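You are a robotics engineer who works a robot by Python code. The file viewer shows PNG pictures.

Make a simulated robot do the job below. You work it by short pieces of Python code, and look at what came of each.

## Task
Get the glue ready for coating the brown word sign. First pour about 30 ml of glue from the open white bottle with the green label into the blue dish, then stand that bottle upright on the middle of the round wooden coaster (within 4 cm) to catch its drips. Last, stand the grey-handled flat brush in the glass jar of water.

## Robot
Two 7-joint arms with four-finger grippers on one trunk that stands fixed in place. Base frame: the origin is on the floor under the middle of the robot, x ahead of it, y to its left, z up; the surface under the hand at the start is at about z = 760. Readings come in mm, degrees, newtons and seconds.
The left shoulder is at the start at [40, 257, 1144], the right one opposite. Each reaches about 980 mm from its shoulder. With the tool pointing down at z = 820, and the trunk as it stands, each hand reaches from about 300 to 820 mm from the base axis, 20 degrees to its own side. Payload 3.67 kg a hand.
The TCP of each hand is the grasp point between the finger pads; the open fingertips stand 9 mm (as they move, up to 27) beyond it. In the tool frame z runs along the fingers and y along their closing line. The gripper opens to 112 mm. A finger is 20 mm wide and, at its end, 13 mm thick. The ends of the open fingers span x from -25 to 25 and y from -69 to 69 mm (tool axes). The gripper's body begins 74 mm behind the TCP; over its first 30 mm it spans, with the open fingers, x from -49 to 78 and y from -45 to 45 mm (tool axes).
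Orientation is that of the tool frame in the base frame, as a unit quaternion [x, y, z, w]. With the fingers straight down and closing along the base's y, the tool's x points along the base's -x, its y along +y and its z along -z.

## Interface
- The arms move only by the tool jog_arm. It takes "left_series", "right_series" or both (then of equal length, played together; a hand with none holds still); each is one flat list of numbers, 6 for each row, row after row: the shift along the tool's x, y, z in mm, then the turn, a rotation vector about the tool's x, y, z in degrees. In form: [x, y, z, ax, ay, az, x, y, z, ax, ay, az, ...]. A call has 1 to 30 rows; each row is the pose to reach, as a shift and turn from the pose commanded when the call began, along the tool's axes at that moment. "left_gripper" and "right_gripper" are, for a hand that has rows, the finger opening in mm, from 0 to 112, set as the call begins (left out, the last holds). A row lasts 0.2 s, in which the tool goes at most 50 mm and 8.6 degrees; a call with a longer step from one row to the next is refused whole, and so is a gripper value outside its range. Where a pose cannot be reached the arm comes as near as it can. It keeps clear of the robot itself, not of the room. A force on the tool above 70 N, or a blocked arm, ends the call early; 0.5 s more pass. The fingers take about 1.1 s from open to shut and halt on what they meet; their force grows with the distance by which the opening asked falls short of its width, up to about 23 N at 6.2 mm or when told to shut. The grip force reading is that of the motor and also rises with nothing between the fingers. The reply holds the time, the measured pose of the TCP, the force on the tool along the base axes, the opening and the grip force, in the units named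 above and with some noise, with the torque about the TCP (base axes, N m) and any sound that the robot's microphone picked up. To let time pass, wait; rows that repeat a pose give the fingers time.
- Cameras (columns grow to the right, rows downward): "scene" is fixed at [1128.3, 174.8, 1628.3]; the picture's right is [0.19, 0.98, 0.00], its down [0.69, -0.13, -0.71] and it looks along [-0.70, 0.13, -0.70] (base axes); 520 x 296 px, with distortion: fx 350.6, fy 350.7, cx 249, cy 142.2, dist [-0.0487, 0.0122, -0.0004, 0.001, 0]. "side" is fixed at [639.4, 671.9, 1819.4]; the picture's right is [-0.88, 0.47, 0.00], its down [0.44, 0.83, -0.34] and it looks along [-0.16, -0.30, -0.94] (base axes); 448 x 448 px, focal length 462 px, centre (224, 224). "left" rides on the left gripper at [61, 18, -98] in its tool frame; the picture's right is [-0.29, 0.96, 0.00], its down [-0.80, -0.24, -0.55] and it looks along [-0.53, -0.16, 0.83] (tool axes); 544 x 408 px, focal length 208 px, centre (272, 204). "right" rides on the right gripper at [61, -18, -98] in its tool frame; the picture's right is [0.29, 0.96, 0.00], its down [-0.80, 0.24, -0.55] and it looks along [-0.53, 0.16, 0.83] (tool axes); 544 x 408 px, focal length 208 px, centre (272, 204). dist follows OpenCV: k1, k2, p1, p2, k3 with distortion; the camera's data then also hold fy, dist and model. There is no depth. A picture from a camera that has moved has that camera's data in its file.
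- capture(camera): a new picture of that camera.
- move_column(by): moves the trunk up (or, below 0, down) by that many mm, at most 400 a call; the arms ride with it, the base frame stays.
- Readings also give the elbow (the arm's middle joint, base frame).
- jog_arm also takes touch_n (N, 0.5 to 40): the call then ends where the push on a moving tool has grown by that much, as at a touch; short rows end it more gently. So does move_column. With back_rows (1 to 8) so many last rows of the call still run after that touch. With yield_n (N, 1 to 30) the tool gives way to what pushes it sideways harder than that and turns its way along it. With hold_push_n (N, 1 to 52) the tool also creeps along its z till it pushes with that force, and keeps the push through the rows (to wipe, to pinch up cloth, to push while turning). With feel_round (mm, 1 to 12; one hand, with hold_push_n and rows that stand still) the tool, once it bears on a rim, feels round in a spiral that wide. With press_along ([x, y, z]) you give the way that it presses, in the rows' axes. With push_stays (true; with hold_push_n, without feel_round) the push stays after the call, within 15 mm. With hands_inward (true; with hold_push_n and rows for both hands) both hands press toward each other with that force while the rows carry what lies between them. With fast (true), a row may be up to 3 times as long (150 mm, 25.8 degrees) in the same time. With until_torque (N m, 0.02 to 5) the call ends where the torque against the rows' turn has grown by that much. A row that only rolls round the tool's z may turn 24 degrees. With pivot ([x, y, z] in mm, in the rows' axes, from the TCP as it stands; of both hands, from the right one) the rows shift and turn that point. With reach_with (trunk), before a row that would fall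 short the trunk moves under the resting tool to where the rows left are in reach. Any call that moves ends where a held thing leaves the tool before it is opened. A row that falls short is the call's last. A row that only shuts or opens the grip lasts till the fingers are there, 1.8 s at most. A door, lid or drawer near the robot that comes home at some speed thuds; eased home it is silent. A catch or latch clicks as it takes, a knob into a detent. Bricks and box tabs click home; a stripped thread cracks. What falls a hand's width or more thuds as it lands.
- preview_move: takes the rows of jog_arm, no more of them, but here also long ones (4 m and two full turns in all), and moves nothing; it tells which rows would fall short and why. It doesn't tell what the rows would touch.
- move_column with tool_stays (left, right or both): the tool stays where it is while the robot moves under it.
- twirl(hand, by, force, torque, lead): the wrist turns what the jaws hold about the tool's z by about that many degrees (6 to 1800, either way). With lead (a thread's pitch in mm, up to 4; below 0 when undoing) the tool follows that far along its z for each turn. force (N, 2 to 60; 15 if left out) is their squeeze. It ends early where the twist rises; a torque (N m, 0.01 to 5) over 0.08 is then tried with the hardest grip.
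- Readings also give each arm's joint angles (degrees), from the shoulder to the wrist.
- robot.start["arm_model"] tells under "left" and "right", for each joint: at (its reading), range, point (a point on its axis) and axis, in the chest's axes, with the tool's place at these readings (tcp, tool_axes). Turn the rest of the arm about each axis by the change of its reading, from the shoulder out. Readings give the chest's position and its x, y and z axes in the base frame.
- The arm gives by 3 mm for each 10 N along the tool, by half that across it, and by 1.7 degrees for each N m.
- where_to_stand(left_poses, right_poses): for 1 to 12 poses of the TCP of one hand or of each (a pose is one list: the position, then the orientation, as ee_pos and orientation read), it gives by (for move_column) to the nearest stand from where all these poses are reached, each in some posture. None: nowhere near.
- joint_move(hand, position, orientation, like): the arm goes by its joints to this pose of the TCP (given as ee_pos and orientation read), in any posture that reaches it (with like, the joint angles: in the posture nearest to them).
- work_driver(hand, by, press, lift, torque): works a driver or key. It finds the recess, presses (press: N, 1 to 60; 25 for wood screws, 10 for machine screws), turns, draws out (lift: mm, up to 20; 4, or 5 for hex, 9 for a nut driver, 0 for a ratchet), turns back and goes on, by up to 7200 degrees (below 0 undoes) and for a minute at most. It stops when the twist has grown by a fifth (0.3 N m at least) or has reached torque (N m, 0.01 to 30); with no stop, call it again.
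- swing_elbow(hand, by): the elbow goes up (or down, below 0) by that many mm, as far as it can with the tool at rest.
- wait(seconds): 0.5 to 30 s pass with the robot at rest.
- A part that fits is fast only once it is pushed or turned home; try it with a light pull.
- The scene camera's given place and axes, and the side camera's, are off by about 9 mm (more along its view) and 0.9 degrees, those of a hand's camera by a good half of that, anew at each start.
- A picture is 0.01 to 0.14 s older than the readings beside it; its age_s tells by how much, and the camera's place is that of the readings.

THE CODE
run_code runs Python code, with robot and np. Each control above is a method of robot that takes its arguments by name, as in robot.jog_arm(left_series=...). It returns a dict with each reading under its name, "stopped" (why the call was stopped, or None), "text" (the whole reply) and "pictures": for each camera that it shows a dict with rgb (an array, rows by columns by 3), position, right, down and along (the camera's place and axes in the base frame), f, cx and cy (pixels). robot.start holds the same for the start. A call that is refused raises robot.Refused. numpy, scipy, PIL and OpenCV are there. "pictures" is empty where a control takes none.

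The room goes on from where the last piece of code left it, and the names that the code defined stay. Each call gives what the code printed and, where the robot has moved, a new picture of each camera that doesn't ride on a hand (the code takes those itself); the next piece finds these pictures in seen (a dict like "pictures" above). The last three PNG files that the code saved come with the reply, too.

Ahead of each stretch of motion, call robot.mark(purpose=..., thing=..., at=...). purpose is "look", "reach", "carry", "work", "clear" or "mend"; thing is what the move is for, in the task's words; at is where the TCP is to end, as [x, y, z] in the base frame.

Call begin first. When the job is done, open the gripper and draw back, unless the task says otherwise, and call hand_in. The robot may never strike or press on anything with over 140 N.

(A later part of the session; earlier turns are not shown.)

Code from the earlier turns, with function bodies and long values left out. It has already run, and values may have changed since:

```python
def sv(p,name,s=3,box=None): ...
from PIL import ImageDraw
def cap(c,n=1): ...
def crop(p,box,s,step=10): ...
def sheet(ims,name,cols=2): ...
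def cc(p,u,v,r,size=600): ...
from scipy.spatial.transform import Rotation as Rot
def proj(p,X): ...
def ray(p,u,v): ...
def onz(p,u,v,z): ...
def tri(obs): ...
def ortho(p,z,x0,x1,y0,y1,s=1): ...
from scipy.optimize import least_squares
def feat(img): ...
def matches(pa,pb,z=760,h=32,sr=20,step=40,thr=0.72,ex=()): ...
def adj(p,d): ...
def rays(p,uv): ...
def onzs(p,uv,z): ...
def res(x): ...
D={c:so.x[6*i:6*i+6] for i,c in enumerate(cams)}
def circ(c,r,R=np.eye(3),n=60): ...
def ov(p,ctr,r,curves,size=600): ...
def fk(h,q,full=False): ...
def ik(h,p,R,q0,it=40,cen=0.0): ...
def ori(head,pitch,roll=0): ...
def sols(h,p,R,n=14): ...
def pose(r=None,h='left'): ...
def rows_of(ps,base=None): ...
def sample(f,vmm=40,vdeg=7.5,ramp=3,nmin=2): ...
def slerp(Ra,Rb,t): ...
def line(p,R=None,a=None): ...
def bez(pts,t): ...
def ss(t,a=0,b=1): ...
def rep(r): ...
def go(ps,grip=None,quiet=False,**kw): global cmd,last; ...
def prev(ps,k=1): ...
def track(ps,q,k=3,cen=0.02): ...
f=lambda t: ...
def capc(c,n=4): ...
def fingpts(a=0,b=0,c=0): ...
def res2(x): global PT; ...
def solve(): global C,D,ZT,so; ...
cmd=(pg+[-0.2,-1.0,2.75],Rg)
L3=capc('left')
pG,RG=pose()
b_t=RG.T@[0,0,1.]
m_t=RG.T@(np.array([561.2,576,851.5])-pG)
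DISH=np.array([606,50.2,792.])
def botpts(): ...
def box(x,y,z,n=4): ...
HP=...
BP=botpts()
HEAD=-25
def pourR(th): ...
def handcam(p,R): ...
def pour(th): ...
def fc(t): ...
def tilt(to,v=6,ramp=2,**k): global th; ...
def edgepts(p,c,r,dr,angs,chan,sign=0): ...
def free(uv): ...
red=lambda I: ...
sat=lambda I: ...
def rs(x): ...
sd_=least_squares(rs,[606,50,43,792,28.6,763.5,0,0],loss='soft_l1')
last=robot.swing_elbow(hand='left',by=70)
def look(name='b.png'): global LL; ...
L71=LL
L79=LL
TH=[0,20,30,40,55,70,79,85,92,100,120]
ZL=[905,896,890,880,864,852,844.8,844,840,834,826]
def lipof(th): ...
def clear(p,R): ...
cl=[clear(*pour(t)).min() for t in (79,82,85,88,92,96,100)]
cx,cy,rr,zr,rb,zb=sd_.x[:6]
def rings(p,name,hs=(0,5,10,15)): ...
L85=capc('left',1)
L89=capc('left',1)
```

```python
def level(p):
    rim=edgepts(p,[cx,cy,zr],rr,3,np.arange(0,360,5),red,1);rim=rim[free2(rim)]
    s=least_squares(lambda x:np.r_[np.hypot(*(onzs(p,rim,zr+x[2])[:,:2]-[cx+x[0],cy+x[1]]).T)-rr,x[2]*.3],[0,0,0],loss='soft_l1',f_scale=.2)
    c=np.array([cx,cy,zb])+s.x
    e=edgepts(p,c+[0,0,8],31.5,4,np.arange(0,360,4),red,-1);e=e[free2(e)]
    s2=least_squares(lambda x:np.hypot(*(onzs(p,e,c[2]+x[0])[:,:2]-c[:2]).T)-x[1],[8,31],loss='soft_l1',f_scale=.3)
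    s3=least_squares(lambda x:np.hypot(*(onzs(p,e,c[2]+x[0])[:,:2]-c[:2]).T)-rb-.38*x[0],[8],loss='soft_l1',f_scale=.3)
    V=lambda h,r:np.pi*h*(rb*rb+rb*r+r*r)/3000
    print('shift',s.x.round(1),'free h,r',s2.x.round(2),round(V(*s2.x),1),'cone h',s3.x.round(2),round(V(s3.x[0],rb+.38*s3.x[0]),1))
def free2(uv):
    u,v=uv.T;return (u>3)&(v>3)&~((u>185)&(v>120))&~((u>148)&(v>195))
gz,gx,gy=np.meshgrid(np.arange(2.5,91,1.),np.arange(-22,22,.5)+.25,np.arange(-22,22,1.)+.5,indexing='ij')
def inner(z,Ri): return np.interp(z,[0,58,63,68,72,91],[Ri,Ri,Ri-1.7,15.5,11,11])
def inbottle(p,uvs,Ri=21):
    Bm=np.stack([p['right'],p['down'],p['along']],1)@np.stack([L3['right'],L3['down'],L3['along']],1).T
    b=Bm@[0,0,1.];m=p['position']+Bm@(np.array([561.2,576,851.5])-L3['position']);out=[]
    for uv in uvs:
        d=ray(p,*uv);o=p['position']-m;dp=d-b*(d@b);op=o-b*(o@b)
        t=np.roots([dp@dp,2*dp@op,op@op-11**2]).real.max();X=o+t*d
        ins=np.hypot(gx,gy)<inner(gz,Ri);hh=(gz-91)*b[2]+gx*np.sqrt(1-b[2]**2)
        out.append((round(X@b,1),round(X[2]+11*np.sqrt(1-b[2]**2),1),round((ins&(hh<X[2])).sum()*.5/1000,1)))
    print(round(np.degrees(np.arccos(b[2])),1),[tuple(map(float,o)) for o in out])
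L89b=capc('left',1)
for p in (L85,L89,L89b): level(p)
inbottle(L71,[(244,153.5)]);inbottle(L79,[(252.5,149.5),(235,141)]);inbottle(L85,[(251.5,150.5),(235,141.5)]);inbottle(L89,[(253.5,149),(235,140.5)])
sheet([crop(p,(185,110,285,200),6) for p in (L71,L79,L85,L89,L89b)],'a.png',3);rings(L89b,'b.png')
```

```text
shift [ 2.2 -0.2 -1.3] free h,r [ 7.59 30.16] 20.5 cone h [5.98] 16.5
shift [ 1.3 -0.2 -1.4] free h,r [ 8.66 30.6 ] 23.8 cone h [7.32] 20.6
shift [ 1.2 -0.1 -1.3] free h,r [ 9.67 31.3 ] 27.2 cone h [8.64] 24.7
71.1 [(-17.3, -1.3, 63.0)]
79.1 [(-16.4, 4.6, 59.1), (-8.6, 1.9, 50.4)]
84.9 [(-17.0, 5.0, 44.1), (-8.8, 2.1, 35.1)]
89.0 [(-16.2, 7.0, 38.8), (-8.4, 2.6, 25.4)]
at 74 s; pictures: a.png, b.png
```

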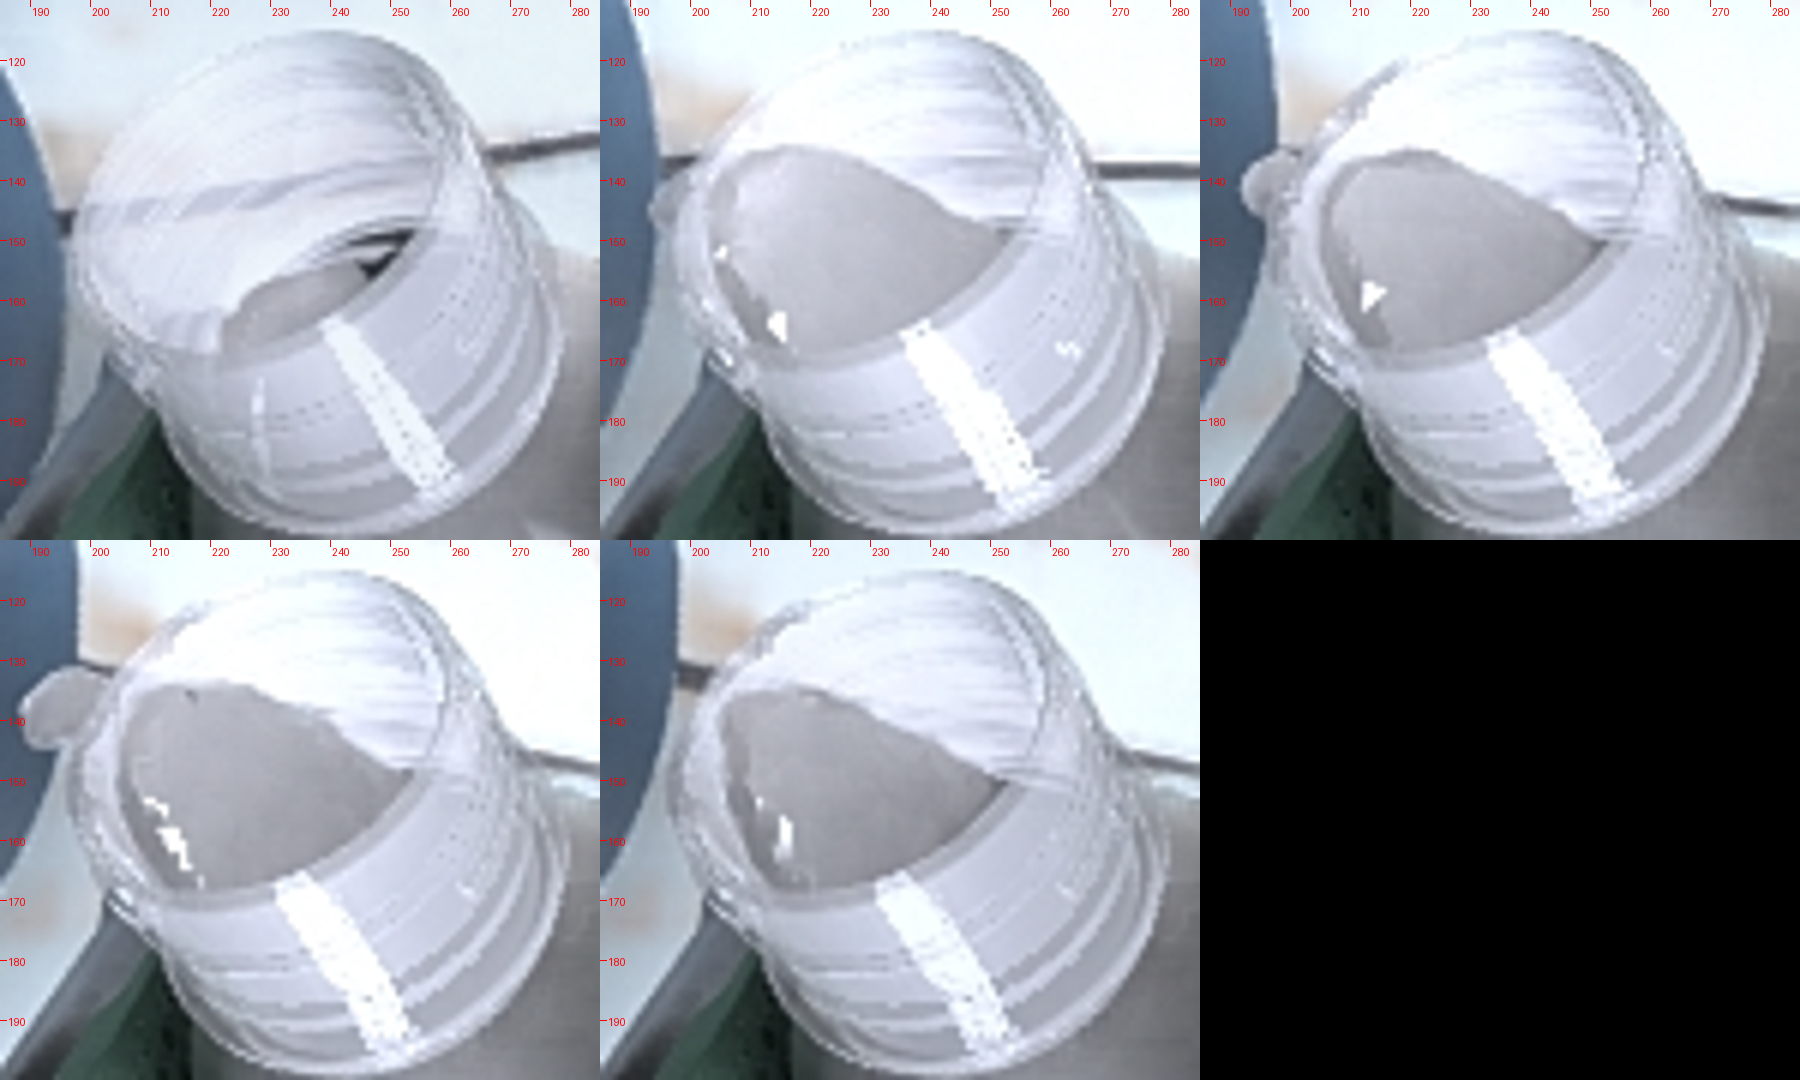

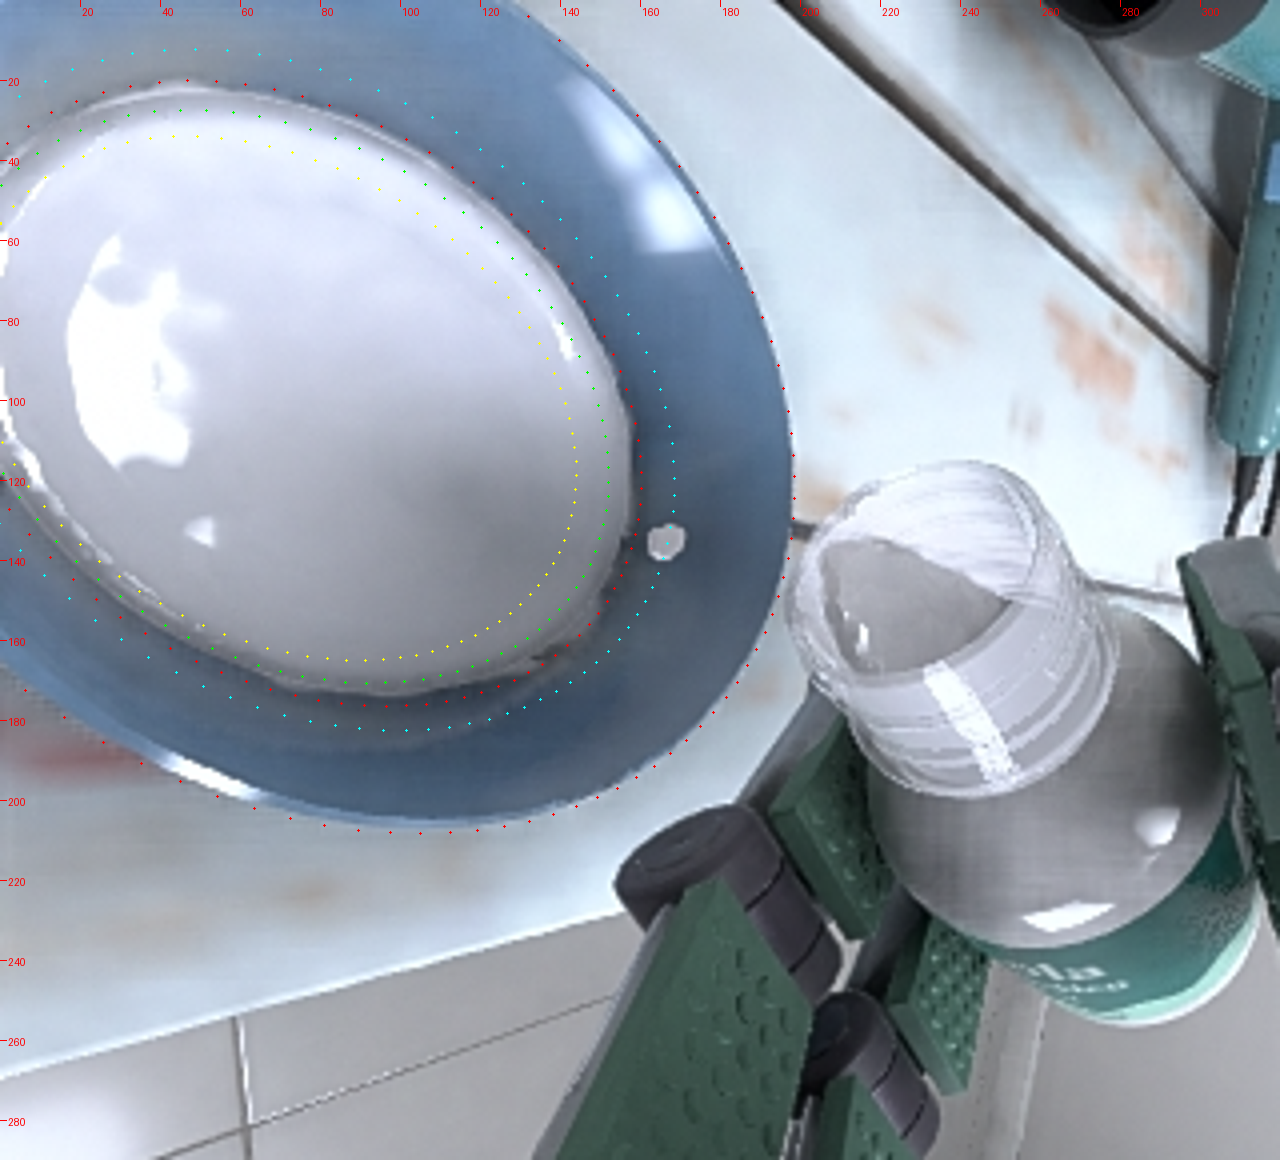

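```python
def level(p):
    rim=edgepts(p,[cx,cy,zr],rr,3,np.arange(0,360,5),red,1);rim=rim[free2(rim)]
    s=least_squares(lambda x:np.r_[np.hypot(*(onzs(p,rim,zr+x[2])[:,:2]-[cx+x[0],cy+x[1]]).T)-rr,x[2]*.3],[0,0,0],loss='soft_l1',f_scale=.2)
    c=np.array([cx,cy,zb])+s.x
    e=edgepts(p,c+[0,0,10],32,4,np.arange(0,360,4),red,-1);e=e[free2(e)]
    s2=least_squares(lambda x:np.hypot(*(onzs(p,e,c[2]+x[0])[:,:2]-c[:2]).T)-x[1],[8,31],loss='soft_l1',f_scale=.3)
    s3=least_squares(lambda x:np.hypot(*(onzs(p,e,c[2]+x[0])[:,:2]-c[:2]).T)-rb-.38*x[0],[8],loss='soft_l1',f_scale=.3)
    V=lambda h,r:np.pi*h*(rb*rb+rb*r+r*r)/3000
    a,b=V(*s2.x),V(s3.x[0],rb+.38*s3.x[0])
    print('shift',s.x.round(1),'free h,r',s2.x.round(2),round(a,1),'cone h',s3.x.round(2),round(b,1));return (a+b)/2
v=level(capc('left',1))
if v<29.5:
    tilt(90.5,v=1.2,ramp=0)
    for i in range(10):
        Lx=capc('left',1);v=level(Lx)
        if v>=29.7: break
        robot.wait(seconds=0.5)
tilt(60,v=6,ramp=1);robot.wait(seconds=1.5)
L60=capc('left',1);level(L60);rings(L60,'b.png')
```

```text
shift [ 0.9  0.  -1. ] free h,r [ 9.82 31.33] 27.6 cone h [8.74] 25.0
t 79.4 stop None pos [614.   -2.9 855.7] err [0.7 0.1 0.3] [ 0.  -0.1 -0.1] F [-0.3, -0.5, 0.0] T [0.0, -0.03, 0.0] w 44.1 22.7 q [26.3, 25.8, -47.8, 113.6, 6.4, -57.6, -34.2]
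shift [ 1.5 -0.8  0. ] free h,r [ 9.97 32.37] 29.1 cone h [10.07] 29.3
shift [ 1.5 -1.   0. ] free h,r [10.36 32.59] 30.4 cone h [10.55] 30.9
t 83.7 stop None pos [596.9 -10.6 847.1] err [ 0.  -0.3  0. ] [-0. -0.  0.] F [-0.2, 0.6, -0.3] T [-0.03, -0.02, 0.01] w 44.1 21.9 q [36.4, 32.7, -61.2, 115.0, 5.2, -57.2, -59.2]
shift [1.3 0.1 0.4] free h,r [11.84 31.99] 34.1 cone h [10.4] 30.4
at 86 s; pictures: scene, side, b.png
```

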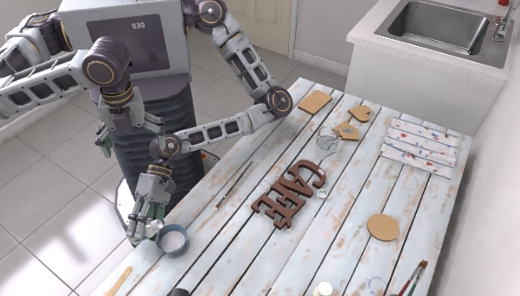

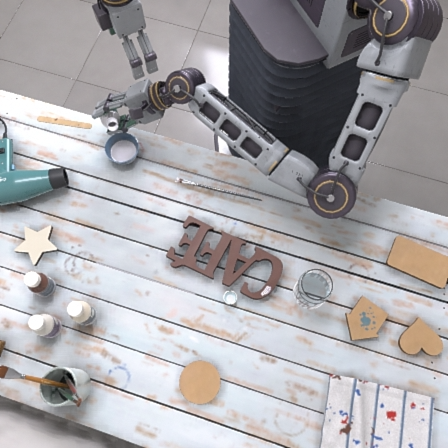

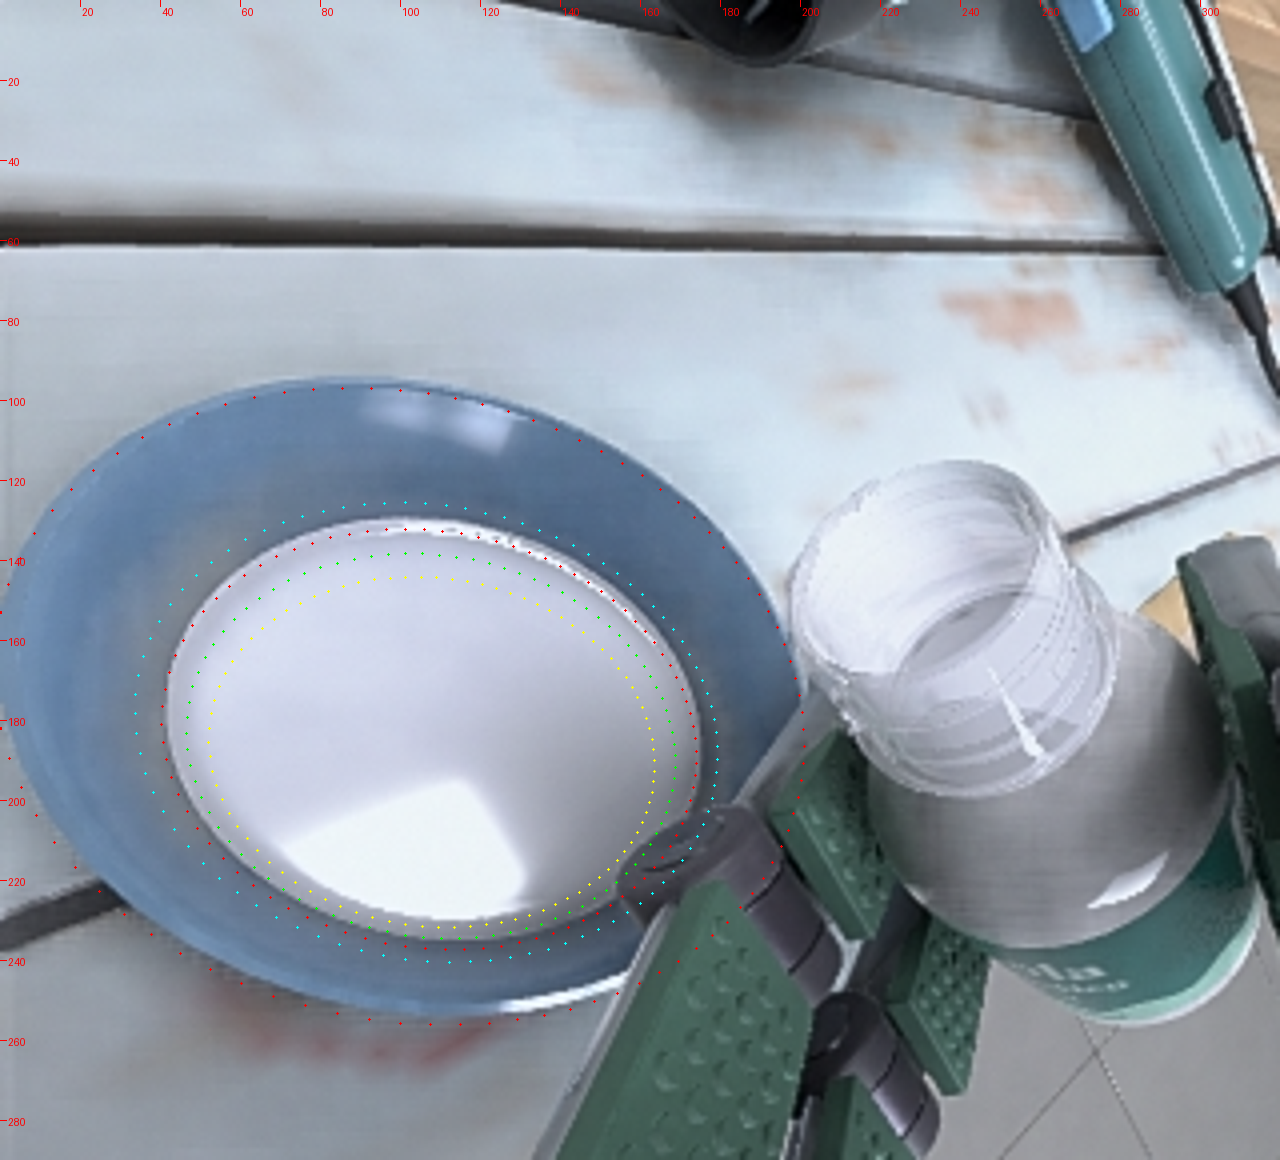

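```python
COA=np.array([679.5,640,765.3]);base_t=m_t-91*b_t
Rc=ori(35,30);pc=COA-Rc@base_t;print(pc)
p0=cmd[0];rho0=np.degrees(Rot.from_matrix(ori(HEAD,30).T@cmd[1]).magnitude())
up=[pour(t) for t in np.linspace(60,0,31)]
pa=up[-1][0]+[0,6,16]
def fr(t):
    if t<.3:
        s=t/.3;i=min(29,int(s*30));u=s*30-i
        return up[i][0]*(1-u)+up[i+1][0]*u+np.array([0,6*s**4,16*s*s]),slerp(up[i][1],up[i+1][1],u)
    s=(t-.3)/.7
    return bez([pa,pa+[0,100,25],pc+[-20,-150,90],pc+[0,0,100],pc+[0,0,12]],s),ori(HEAD+(35-HEAD)*ss(s,0.05,.8),30)
path3=sample(fr,34,7,3);print(len(path3),[clear(*a).min() for a in path3[:16]])
pv=robot.preview_move(left_series=rows_of(path3[::-1][::2][::-1]))['text'];print(pv)
assert 'every row' in pv
```

```text
[676.34602173 637.25791311 807.58100496]
33 [np.float64(10.0), np.float64(11.0), np.float64(10.0), np.float64(11.0), np.float64(11.0), np.float64(10.0), np.float64(14.0), np.float64(18.0), np.float64(20.0), np.float64(24.0), np.float64(30.0), np.float64(37.0), np.float64(41.0), np.float64(45.0), np.float64(48.0), np.float64(60.0)]
every row is in reach
at 86 s; pictures: scene, side
```

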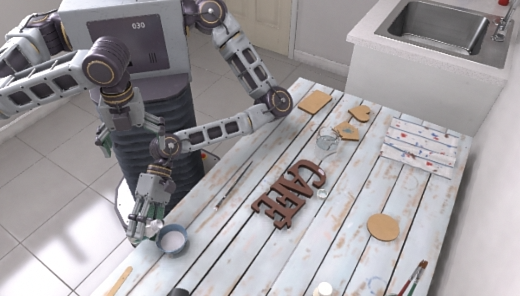

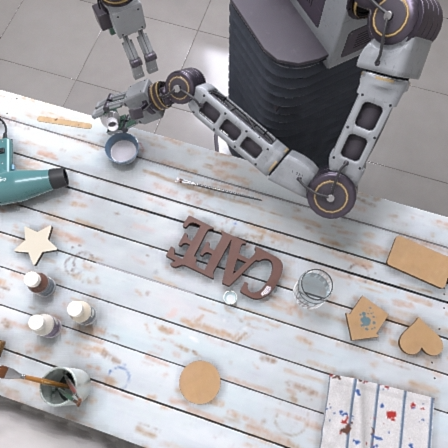

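```python
path3=sample(fr,38,7.8,3);print(len(path3))
robot.mark(purpose='carry',thing='open white glue bottle, onto the middle of the round wooden coaster',at=[float(v) for v in pc.round()])
go(path3);print(last['left_elbow'])
if not last['stopped']:
    go([(pc+[0,0,z],Rc) for z in (8,5,3,1.5,0,-1.5,-3,-4)],touch_n=2.5)
L7=capc('left',2);sv(L7,'a.png',2.5)
```

```text
30
t 92.4 stop None pos [676.2 637.2 819.3] err [-0.1 -0.1 -0.3] [-0.2  0.2 -0.1] F [-0.7, -0.1, -0.7] T [0.0, -0.01, 0.0] w 44.1 22.4 q [53.7, 74.5, -74.6, 88.5, 13.9, -45.3, -91.0]
[145.1, 587.0, 1075.9]
t 94.8 stop stopped in row 8 (left hand): the force on the tool changed by as much as was asked; the commanded pose now lies on the row's line, as far along as the tool got pos [677.3 638.3 808.8] err [1.  1.  5.2] [-0.2  0.2 -0.1] F [0.2, -0.7, 0.7] T [-0.02, 0.0, 0.03] w 44.1 22.3 q [52.8, 73.8, -74.8, 87.5, 12.6, -44.6, -89.7]
t: 94.8
left_ee_pos: [677.3, 638.3, 808.8]
left_orientation: [0.827, 0.26, 0.475, -0.149]
left_force: [0.2, -0.7, 0.7]
left_ft_torque: [-0.02, 0.0, 0.03]
left_gripper_width: 44.1
left_grip_force: 22.3
left_joint angles: [52.8, 73.8, -74.8, 87.5, 12.6, -44.6, -89.7]
left_elbow: [147.4, 589.3, 1074.0]
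right_ee_pos: [507.9, 16.7, 1066.5]
right_orientation: [0.0, 1.0, -0.001, -0.001]
right_force: [0.4, -0.6, 0.0]
right_ft_torque: [0.01, -0.01, 0.0]
right_gripper_width: 111.6
right_grip_force: 0.0
right_joint angles: [90.7, 19.1, -70.7, 94.9, -87.7, 109.4, -103.7]
right_elbow: [382.0, -344.6, 1159.1]
left joints allow a turn about the tool's z of: [90.0, -360.0]
trunk travel left (down, up): [-263.0, 251.0]
chest position: [4.4, 2.2, 1142.8]
chest axes: [[1.0, -0.0001, -0.0045], [0.0, 1.0, -0.002], [0.0045, 0.002, 1.0]]
stopped in row 8 (left hand): the force on the tool changed by as much as was asked; the commanded pose now lies on the row's line, as far along as the tool got
at 95 s; pictures: scene, side, a.png
```

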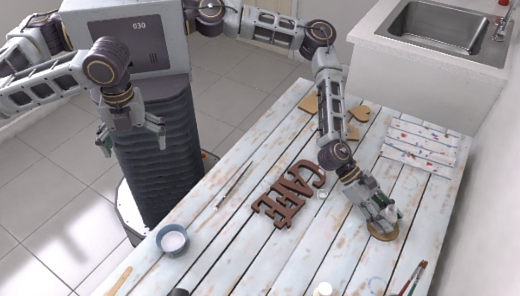

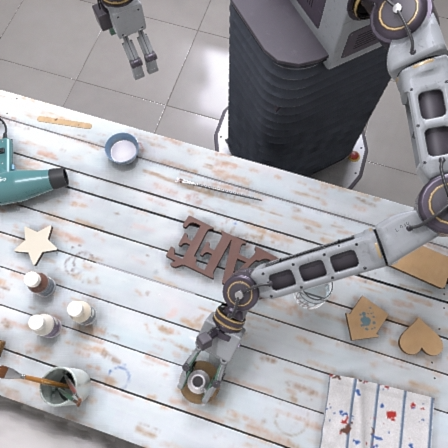

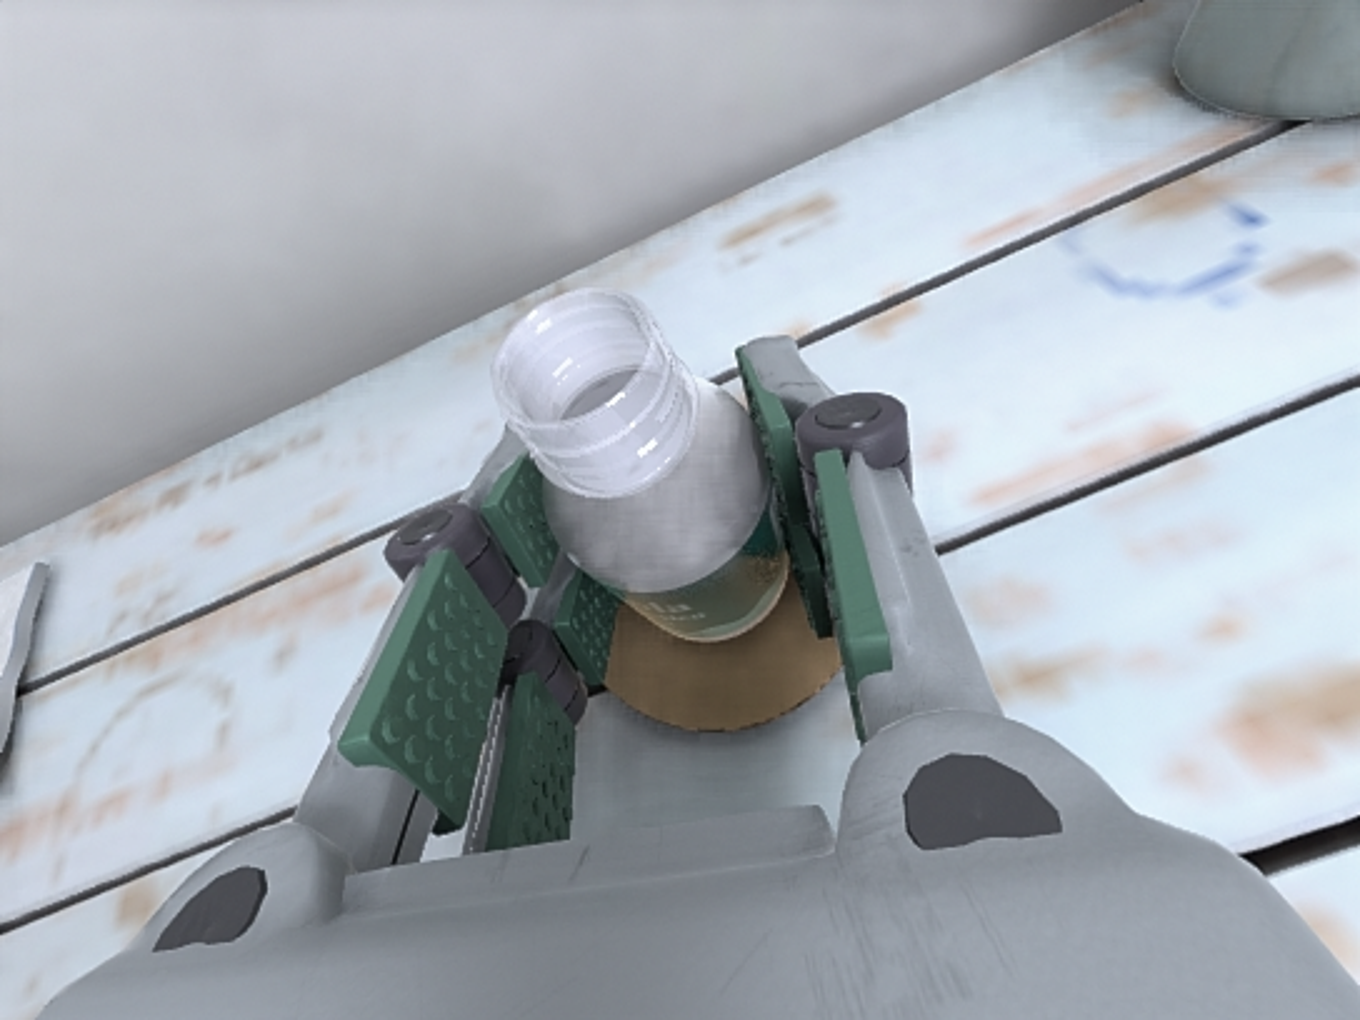

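```python
for uv,w in (((921,323),112),((797,335),69.7),((738,349),44.1)):
    d=RG.T@ray(L3,uv[0]/2.5,uv[1]/2.5);o=RG.T@(L3['position']-pG);print(w,(o+d*(25-o[0])/d[0]).round(1))
tail=PT['btail'].copy();ub=PT['bbrown']-tail;ub[2]=0;ub/=np.linalg.norm(ub);tip=PT['bbrown']+9*ub
hb=np.degrees(np.arctan2(-ub[1],-ub[0]));Rb=ori(hb,90);gb=tip-146*ub;print(hb,gb,np.linalg.norm(tip-tail))
pb=np.r_[gb[:2],760.5+27+35]
cmd=(np.array([676.8,637.8,808.6]),Rc);p0=cmd[0]
pr=p0-62*Rc[:,2]+[0,0,12]
def fb(t): return bez([pr,pr-50*Rc[:,2]+[0,0,40],pb+[60,90,130],pb+[0,0,80],pb],t),slerp(Rc,Rb,ss(t,0.08,0.95))
path4=sample(fb,40,8,2);print(len(path4))
JAR=np.array([366.2,580.2,855.3])
def jclear(p,R,Q):
    W=p+Q@R.T;return round(np.hypot(np.maximum(np.hypot(*(W[:,:2]-JAR[:2]).T)-38,0),np.maximum(W[:,2]-856,0)).min())
print([jclear(p,R,HP) for p,R in path4])
q=track(path4,last['left_joint angles'],3,0.0)
for hj in (80,100,120):
    Rj=ori(hj,27);a=np.array([np.cos(np.radians(hj)),np.sin(np.radians(hj)),0])
    pj=np.r_[JAR[:2],766]-20*a+146*Rj[:,0]-22*Rj[:,2]
    ch=[(pb-[0,0,35],Rb),(pb+[0,0,50],Rb),(pj+[0,0,130]-15*a,Rj),(pj,Rj)]
    print(hj,pj.round());prev([(pr,Rc)]+path4[::-1][::2][::-1]+ch)
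    al=[];a_=path4[-1]
    for b in ch: al+=sample(line(*b,a=a_),ramp=0);a_=b
    track(al,q,5,0.01)
```

```text
112 [25.  55.7  8.3]
69.7 [25.  34.7 22.9]
44.1 [25.  21.5 25.5]
138.00322943460708 [408.68234177 278.26138487 764.67392668] 219.83106613168871
19
[69, 77, 87, 109, 119, 124, 130, 127, 130, 137, 149, 164, 181, 191, 196, 195, 189, 186, 183]
0 [627. 602. 861.] [ 53.  83. -74. 103.  15. -52. -89.] 0.0 el [ 107.  602. 1105.] wr [469. 491. 972.]
3 [571. 528. 903.] [ 56.  85. -71. 120.  23. -72. -82.] 0.0 el [  96.  605. 1118.] wr [ 434.  408. 1029.]
6 [524. 457. 916.] [ 58.  79. -67. 126.  36. -93. -64.] 0.0 el [ 128.  597. 1104.] wr [ 429.  334. 1073.]
9 [487. 400. 916.] [  59.   73.  -63.  127.   51. -105.  -42.] 0.0 el [ 159.  585. 1089.] wr [ 433.  293. 1102.]
12 [454. 349. 906.] [  57.   70.  -59.  127.   65. -107.  -19.] 0.0 el [ 170.  579. 1078.] wr [ 432.  278. 1115.]
15 [424. 302. 880.] [ 51.  71. -56. 129.  75. -99.   3.] 0.0 el [ 159.  582. 1071.] wr [ 421.  280. 1100.]
18 [409. 278. 822.] [ 45.  72. -58. 129.  73. -89.  12.] 0.0 el [ 148.  583. 1059.] wr [ 409.  278. 1044.]
80 [371. 606. 906.]
15 left hand would fall short: row 14, 15 (row 14: joint 3, 6 at its end (1 is at the shoulder); short by 133.0 mm and 32.0 degrees; another posture of the arm reaches the last pose; with reach_with the robot looks for a place from which the rows are in reach)
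0 [409. 278. 805.] [ 44.  71. -60. 129.  71. -87.  12.] 0.0 el [ 148.  582. 1055.] wr [ 409.  278. 1027.]
5 [405. 304. 886.] [  52.   74.  -56.  131.   79. -100.    7.] 0.0 el [ 150.  587. 1081.] wr [ 411.  284. 1107.]
9 [392. 409. 941.] [  61.   79.  -61.  132.   71. -115.  -17.] 8.4 el [ 129.  598. 1113.] wr [ 406.  309. 1138.]
10 [388. 435. 954.] [  66.   82.  -65.  133.   68. -115.  -24.] 19.0 el [ 118.  601. 1123.] wr [ 400.  316. 1142.]
11 [385. 461. 968.] [  70.   84.  -69.  134.   63. -115.  -32.] 26.7 el [ 105.  604. 1132.] wr [ 393.  325. 1144.]
12 [382. 487. 982.] [  72.   87.  -72.  135.   58. -115.  -41.] 30.5 el [  89.  607. 1138.] wr [ 384.  335. 1145.]
13 [378. 513. 995.] [  72.   91.  -72.  136.   51. -115.  -49.] 28.3 el [  69.  609. 1144.] wr [ 373.  348. 1144.]
14 [ 375.  539. 1009.] [  70.   95.  -71.  137.   45. -115.  -58.] 18.3 el [  46.  610. 1153.] wr [ 362.  362. 1142.]
15 [ 372.  566. 1022.] [  69.   99.  -70.  138.   39. -115.  -65.] 0.9 el [  21.  609. 1163.] wr [ 348.  379. 1139.]
20 [371. 606. 906.] [  56.   99.  -82.  133.   22. -102.  -58.] 0.0 el [  23.  609. 1160.] wr [ 337.  412. 1007.]
100 [362. 606. 906.]
15 left hand would fall short: row 14, 15 (row 14: joint 3, 6 at its end (1 is at the shoulder); short by 137.0 mm and 29.0 degrees; another posture of the arm reaches the last pose; with reach_with the robot looks for a place from which the rows are in reach)
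0 [409. 278. 805.] [ 44.  71. -60. 129.  71. -87.  12.] 0.0 el [ 148.  582. 1055.] wr [ 409.  278. 1027.]
5 [404. 310. 889.] [  52.   74.  -56.  130.   80. -101.    7.] 0.0 el [ 150.  587. 1081.] wr [ 416.  288. 1109.]
8 [391. 404. 938.] [  64.   78.  -63.  128.   77. -115.  -10.] 15.9 el [ 140.  594. 1111.] wr [ 427.  315. 1138.]
9 [386. 435. 954.] [  74.   80.  -73.  128.   75. -115.  -16.] 33.5 el [ 134.  597. 1126.] wr [ 427.  324. 1144.]
10 [382. 466. 971.] [  84.   81.  -84.  128.   71. -115.  -23.] 49.4 el [ 125.  600. 1139.] wr [ 426.  334. 1148.]
11 [378. 498. 987.] [  94.   83.  -93.  128.   65. -115.  -32.] 63.7 el [ 114.  602. 1147.] wr [ 422.  345. 1150.]
12 [ 373.  529. 1003.] [ 101.   85. -101.  128.   58. -115.  -41.] 75.6 el [ 101.  605. 1149.] wr [ 416.  357. 1149.]
13 [ 369.  560. 1020.] [ 104.   88. -104.  129.   48. -115.  -52.] 82.6 el [  84.  607. 1146.] wr [ 408.  372. 1147.]
14 [ 364.  592. 1036.] [ 102.   92. -102.  130.   37. -115.  -63.] 79.8 el [  63.  609. 1141.] wr [ 398.  390. 1141.]
15 [ 364.  595. 1004.] [  97.   92. -103.  129.   36. -115.  -60.] 63.1 el [  60.  610. 1138.] wr [ 398.  396. 1107.]
16 [363. 599. 971.] [  93.   92. -104.  128.   35. -115.  -56.] 47.1 el [  60.  609. 1136.] wr [ 397.  402. 1073.]
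17 [362. 603. 939.] [  89.   91. -105.  126.   34. -115.  -53.] 31.6 el [  63.  609. 1134.] wr [ 397.  407. 1040.]
18 [362. 606. 906.] [  86.   90. -107.  124.   33. -115.  -49.] 16.8 el [  70.  609. 1132.] wr [ 396.  412. 1007.]
120 [353. 603. 906.]
15 left hand would fall short: row 14, 15 (row 14: joint 3, 6 at its end (1 is at the shoulder); short by 138.0 mm and 27.0 degrees; another posture of the arm reaches the last pose; with reach_with the robot looks for a place from which the rows are in reach)
0 [409. 278. 805.] [ 44.  71. -60. 129.  71. -87.  12.] 0.0 el [ 148.  582. 1055.] wr [ 409.  278. 1027.]
5 [403. 313. 891.] [  52.   74.  -55.  129.   81. -102.    8.] 0.0 el [ 150.  587. 1082.] wr [ 420.  292. 1111.]
7 [393. 382. 927.] [  60.   76.  -59.  126.   82. -115.   -0.] 5.8 el [ 148.  591. 1100.] wr [ 440.  318. 1134.]
8 [387. 417. 945.] [  71.   77.  -70.  124.   82. -115.   -5.] 29.7 el [ 145.  593. 1119.] wr [ 448.  331. 1142.]
9 [382. 452. 963.] [  86.   79.  -85.  122.   81. -115.  -11.] 50.6 el [ 142.  595. 1139.] wr [ 455.  345. 1148.]
10 [376. 486. 982.] [ 103.   79. -103.  120.   79. -115.  -17.] 68.7 el [ 137.  596. 1158.] wr [ 460.  359. 1152.]
11 [ 371.  521. 1000.] [ 120.   79. -120.  119.   75. -115.  -24.] 83.2 el [ 131.  597. 1176.] wr [ 463.  374. 1153.]
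12 [ 366.  556. 1018.] [ 139.   77. -142.  118.   70. -115.  -31.] 86.8 el [ 123.  596. 1200.] wr [ 464.  391. 1150.]
13 [ 360.  590. 1036.] [ 149.   77. -147.  117.   62. -115.  -40.] 116.5 el [ 115.  595. 1214.] wr [ 463.  397. 1191.]
14 [ 358.  594. 1004.] [ 143.   78. -147.  117.   60. -115.  -38.] 99.8 el [ 115.  598. 1198.] wr [ 464.  407. 1145.]
15 [357. 597. 971.] [ 138.   79. -147.  116.   59. -115.  -36.] 81.4 el [ 117.  599. 1186.] wr [ 463.  415. 1102.]
16 [355. 600. 939.] [ 132.   79. -147.  115.   58. -115.  -33.] 61.7 el [ 121.  599. 1178.] wr [ 460.  422. 1060.]
17 [353. 603. 906.] [ 126.   78. -147.  114.   57. -115.  -30.] 40.9 el [ 128.  598. 1173.] wr [ 457.  429. 1020.]
at 95 s; pictures: scene, side
```

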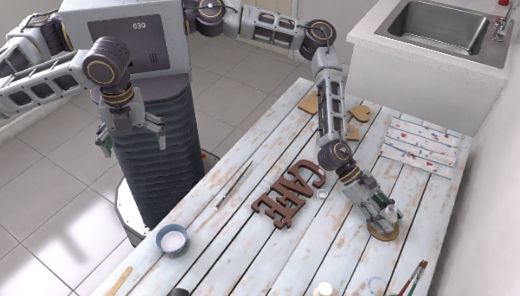

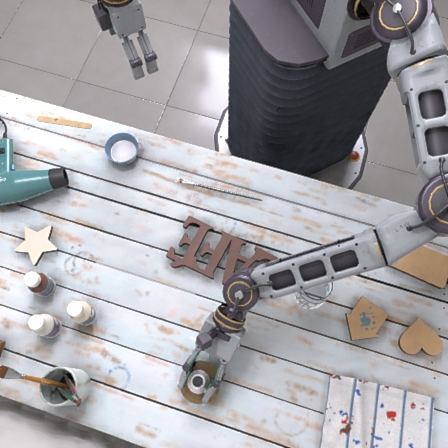

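```python
def jarplan(hj,pit=28,tip_t=np.array([-146,0,22.]),start=None):
    Rj=ori(hj,pit);a=np.array([np.cos(np.radians(hj)),np.sin(np.radians(hj)),0])
    pj=np.r_[JAR[:2],766]-23*a-Rj@tip_t
    pe=np.r_[JAR[:2],878]+8*a-Rj@tip_t
    ps,Rs=start or (pb-[0,0,35],Rb)
    f=lambda t:(bez([ps,ps+[0,0,110],ps+[50,110,130],pe+[30,-130,5],pe],t),ori(hb+(hj-hb)*ss(t,.08,.65),90+(pit-90)*ss(t,.15,.95)))
    return sample(f,36,7.5,3),pj,Rj
for hj in (50,60,70):
    p5,pj,Rj=jarplan(hj);print(hj,len(p5))
    prev([(pr,Rc)]+path4[::-1][::2][::-1]+[(pb-[0,0,35],Rb)]+p5[::-1][::2][::-1]+[(pj,Rj)])
    track(p5+[(pj,Rj)],q,4,0.0)
```

```text
50 23
25 left hand would fall short: row 22 (row 22: joint 4 at its end (1 is at the shoulder); short by 35.0 mm and 6.0 degrees; another posture of the arm reaches the last pose; with reach_with the robot looks for a place from which the rows are in reach)
0 [409. 279. 796.] [ 43.  71. -60. 128.  70. -87.  12.] 0.0 el [ 148.  581. 1052.] wr [ 409.  279. 1018.]
4 [420. 310. 870.] [ 50.  75. -55. 128.  79. -95.  -9.] 0.0 el [ 143.  589. 1080.] wr [ 424.  303. 1092.]
8 [428. 348. 905.] [  54.   74.  -56.  127.   76. -104.  -38.] 0.0 el [ 150.  588. 1088.] wr [ 430.  304. 1122.]
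12 [433. 392. 935.] [  57.   80.  -57.  133.   64. -105.  -66.] 0.0 el [ 122.  599. 1111.] wr [ 397.  308. 1137.]
16 [431. 474. 979.] [ 55. 100. -59. 143.  45. -89. -82.] 0.0 el [  24.  608. 1175.] wr [ 328.  351. 1132.]
17 [427. 506. 993.] [ 55. 106. -60. 144.  38. -85. -81.] 2.5 el [  -6.  603. 1196.] wr [ 314.  372. 1127.]
18 [ 421.  539. 1005.] [ 54. 112. -62. 144.  33. -79. -80.] 4.0 el [ -34.  594. 1216.] wr [ 302.  397. 1122.]
20 [ 409.  598. 1017.] [ 55. 121. -66. 142.  28. -68. -80.] 0.0 el [ -77.  574. 1243.] wr [ 283.  448. 1121.]
23 [383. 600. 905.] [ 50. 116. -83. 140.   7. -67. -65.] 0.0 el [ -51.  588. 1226.] wr [ 257.  450. 1009.]
60 22
24 every row is in reach
0 [409. 279. 796.] [ 43.  71. -60. 128.  70. -87.  12.] 0.0 el [ 148.  581. 1052.] wr [ 409.  279. 1018.]
4 [420. 313. 873.] [ 50.  75. -55. 128.  79. -95.  -9.] 0.0 el [ 143.  589. 1081.] wr [ 425.  304. 1094.]
8 [428. 355. 909.] [  55.   74.  -56.  127.   75. -106.  -37.] 0.0 el [ 150.  588. 1089.] wr [ 431.  305. 1125.]
12 [431. 408. 943.] [  58.   81.  -57.  134.   62. -107.  -64.] 0.0 el [ 119.  600. 1114.] wr [ 394.  309. 1138.]
16 [421. 512. 994.] [ 55. 100. -60. 142.  38. -97. -76.] 0.0 el [  22.  608. 1176.] wr [ 332.  358. 1126.]
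20 [ 397.  621. 1017.] [ 55. 118. -66. 139.  30. -78. -78.] 0.0 el [ -63.  582. 1233.] wr [ 299.  452. 1121.]
22 [379. 603. 905.] [ 48. 110. -79. 139.  13. -79. -62.] 0.0 el [ -24.  597. 1211.] wr [ 282.  433. 1009.]
70 21
24 every row is in reach
0 [409. 279. 796.] [ 43.  71. -60. 128.  70. -87.  12.] 0.0 el [ 148.  581. 1052.] wr [ 409.  279. 1018.]
4 [420. 316. 875.] [ 50.  75. -55. 128.  80. -96.  -8.] 0.0 el [ 143.  589. 1082.] wr [ 426.  305. 1097.]
8 [427. 364. 915.] [  56.   74.  -56.  127.   74. -109.  -36.] 0.0 el [ 151.  588. 1090.] wr [ 433.  305. 1129.]
12 [426. 429. 954.] [  58.   82.  -58.  134.   58. -111.  -62.] 0.0 el [ 115.  601. 1117.] wr [ 391.  311. 1138.]
16 [ 406.  550. 1006.] [  56.  100.  -62.  140.   35. -104.  -72.] 0.0 el [  22.  608. 1174.] wr [ 342.  372. 1122.]
20 [ 386.  634. 1017.] [ 56. 113. -65. 137.  32. -89. -75.] 0.0 el [ -44.  592. 1217.] wr [ 319.  450. 1121.]
21 [375. 605. 905.] [ 48. 105. -76. 137.  19. -91. -60.] 0.0 el [1.00e+00 6.05e+02 1.19e+03] wr [ 308.  421. 1009.]
at 95 s; pictures: scene, side
```

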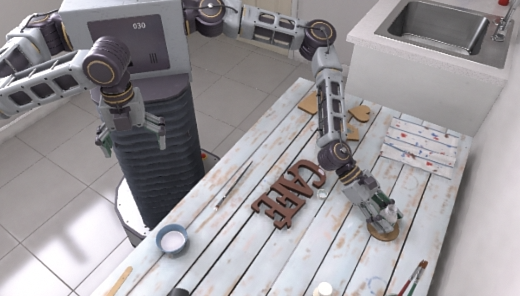

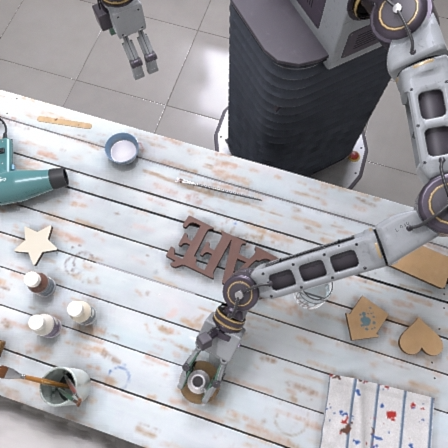

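```python
robot.mark(purpose='clear',thing='open white glue bottle on the coaster',at=[float(v) for v in pr.round()])
go([cmd]*2+sample(line(pr),25,ramp=1),grip=76)
robot.mark(purpose='reach',thing='grey-handled flat brush',at=[float(v) for v in (pb-[0,0,35]).round()])
if not last['stopped']: go(path4,grip=22)
L8r=cap('left',4);L8=adj(L8r,D['left'])
im=crop(L8,(0,0,544,408),2.5,20);d=ImageDraw.Draw(im)
for a in proj(L8,[tip-ub*s for s in range(0,221,20)])*2.5: d.ellipse([a[0]-2,a[1]-2,a[0]+2,a[1]+2],fill='red')
im.save('a.png')
```

```text
t 97.4 stop None pos [633.7 607.4 850.9] err [ 0.9  0.4 -0.7] [-0.3  0.3 -0.2] F [-0.3, -0.3, -0.4] T [0.01, 0.0, -0.03] w 75.6 0.1 q [52.7, 82.0, -73.6, 102.0, 14.4, -51.3, -88.8]
t 101.9 stop None pos [408.3 277.8 821.6] err [-0.4 -0.5 -0.9] [-0.1  0.1 -0.1] F [0.1, 0.1, -0.4] T [-0.02, -0.02, 0.0] w 21.8 0.1 q [44.1, 72.1, -57.2, 130.3, 72.6, -89.6, 12.2]
at 102 s; pictures: scene, side, a.png
```

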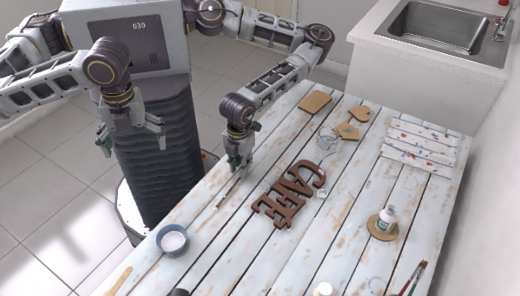

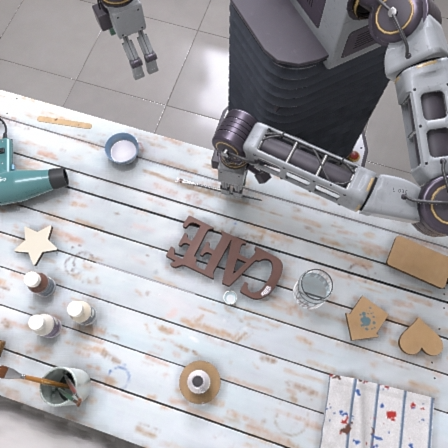

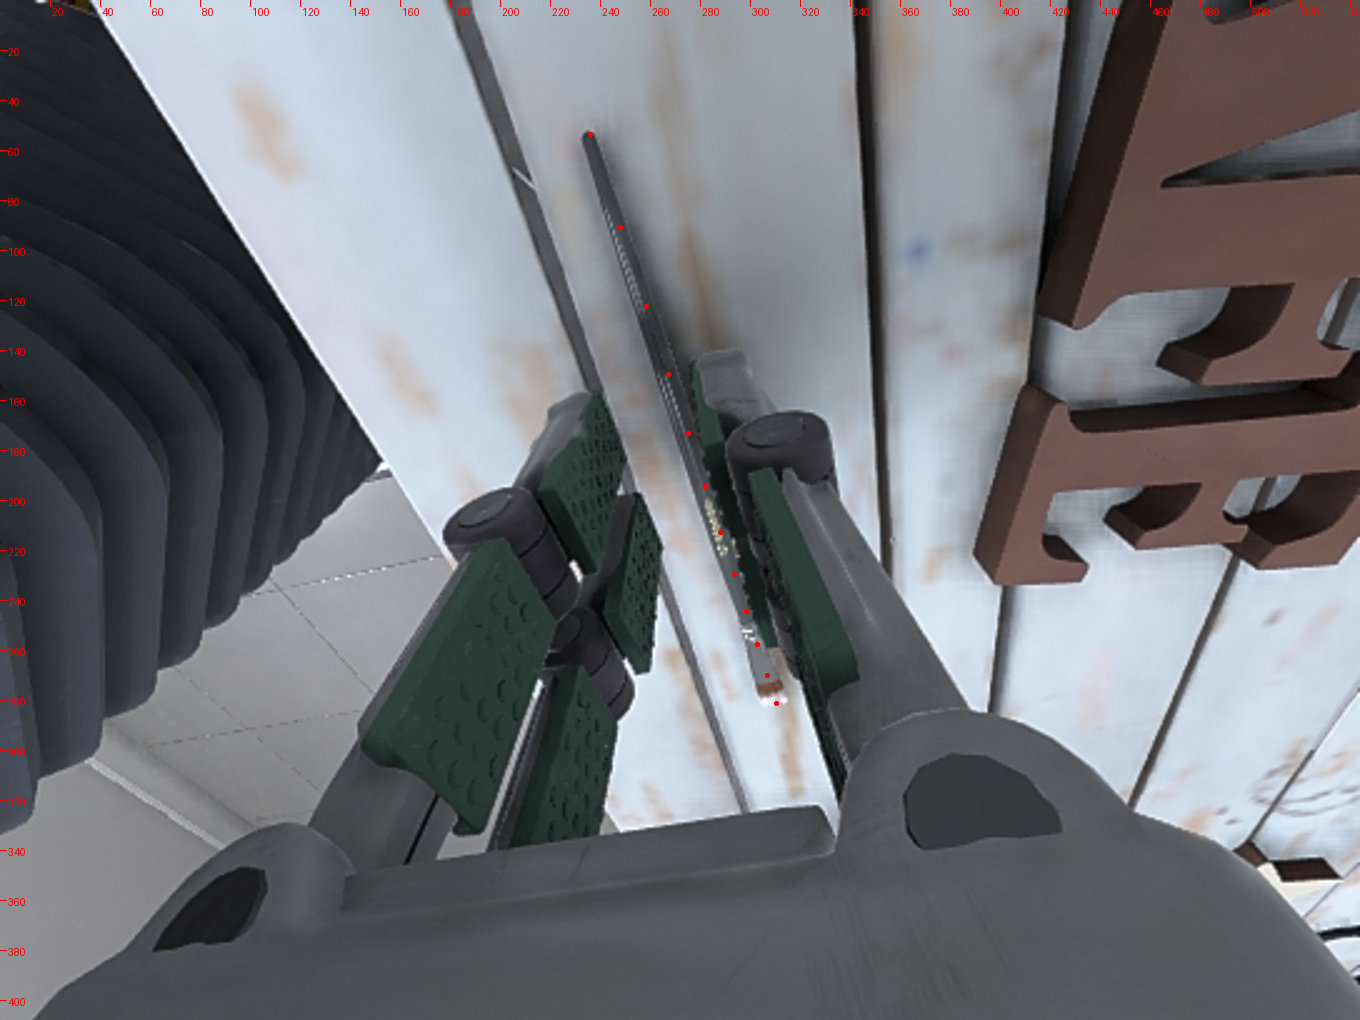

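```python
p8,R8=pose()
d=R8.T@ray(L8,597/2.5,392/2.5);o=R8.T@(L8['position']-p8);print((o+d*(25-o[0])/d[0]).round(1))
gxy=pb-0.6*Rb[:,1]
go([(np.r_[gxy[:2],z],Rb) for z in (817,812,807,802,797,793,790.5,789,788,787,786,785,784,783)],touch_n=2.5)
L9=capc('left',2);sv(L9,'a.png',2.5)
```

```text
[ 25.  -13.   25.2]
t 104.8 stop stopped in row 12 (left hand): the force on the tool changed by as much as was asked; the commanded pose now lies on the row's line, as far along as the tool got pos [407.1 278.5 787.4] err [-1.2  0.7  4.4] [-0.1  0.1 -0.1] F [0.3, -0.8, 0.0] T [-0.01, 0.01, -0.01] w 21.8 0.0 q [41.3, 71.2, -59.3, 128.5, 68.7, -86.4, 11.7]
t: 104.8
left_ee_pos: [407.1, 278.5, 787.4]
left_orientation: [0.359, 0.933, -0.001, -0.001]
left_force: [0.3, -0.8, 0.0]
left_ft_torque: [-0.01, 0.01, -0.01]
left_gripper_width: 21.8
left_grip_force: 0.0
left_joint angles: [41.3, 71.2, -59.3, 128.5, 68.7, -86.4, 11.7]
left_elbow: [146.7, 580.8, 1051.4]
right_ee_pos: [507.9, 16.8, 1066.5]
right_orientation: [0.0, 1.0, -0.001, -0.001]
right_force: [0.9, 0.3, -0.2]
right_ft_torque: [0.01, -0.04, 0.0]
right_gripper_width: 111.6
right_grip_force: 0.0
right_joint angles: [90.8, 19.0, -70.8, 94.8, -87.7, 109.4, -103.7]
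right_elbow: [380.4, -346.3, 1156.8]
left joints allow a turn about the tool's z of: [180.0, -160.0]
trunk travel left (down, up): [-263.0, 251.0]
chest position: [4.4, 1.7, 1141.7]
chest axes: [[1.0, 0.0, -0.0042], [0.0, 1.0, -0.0014], [0.0042, 0.0014, 1.0]]
stopped in row 12 (left hand): the force on the tool changed by as much as was asked; the commanded pose now lies on the row's line, as far along as the tool got
at 105 s; pictures: scene, side, a.png
```

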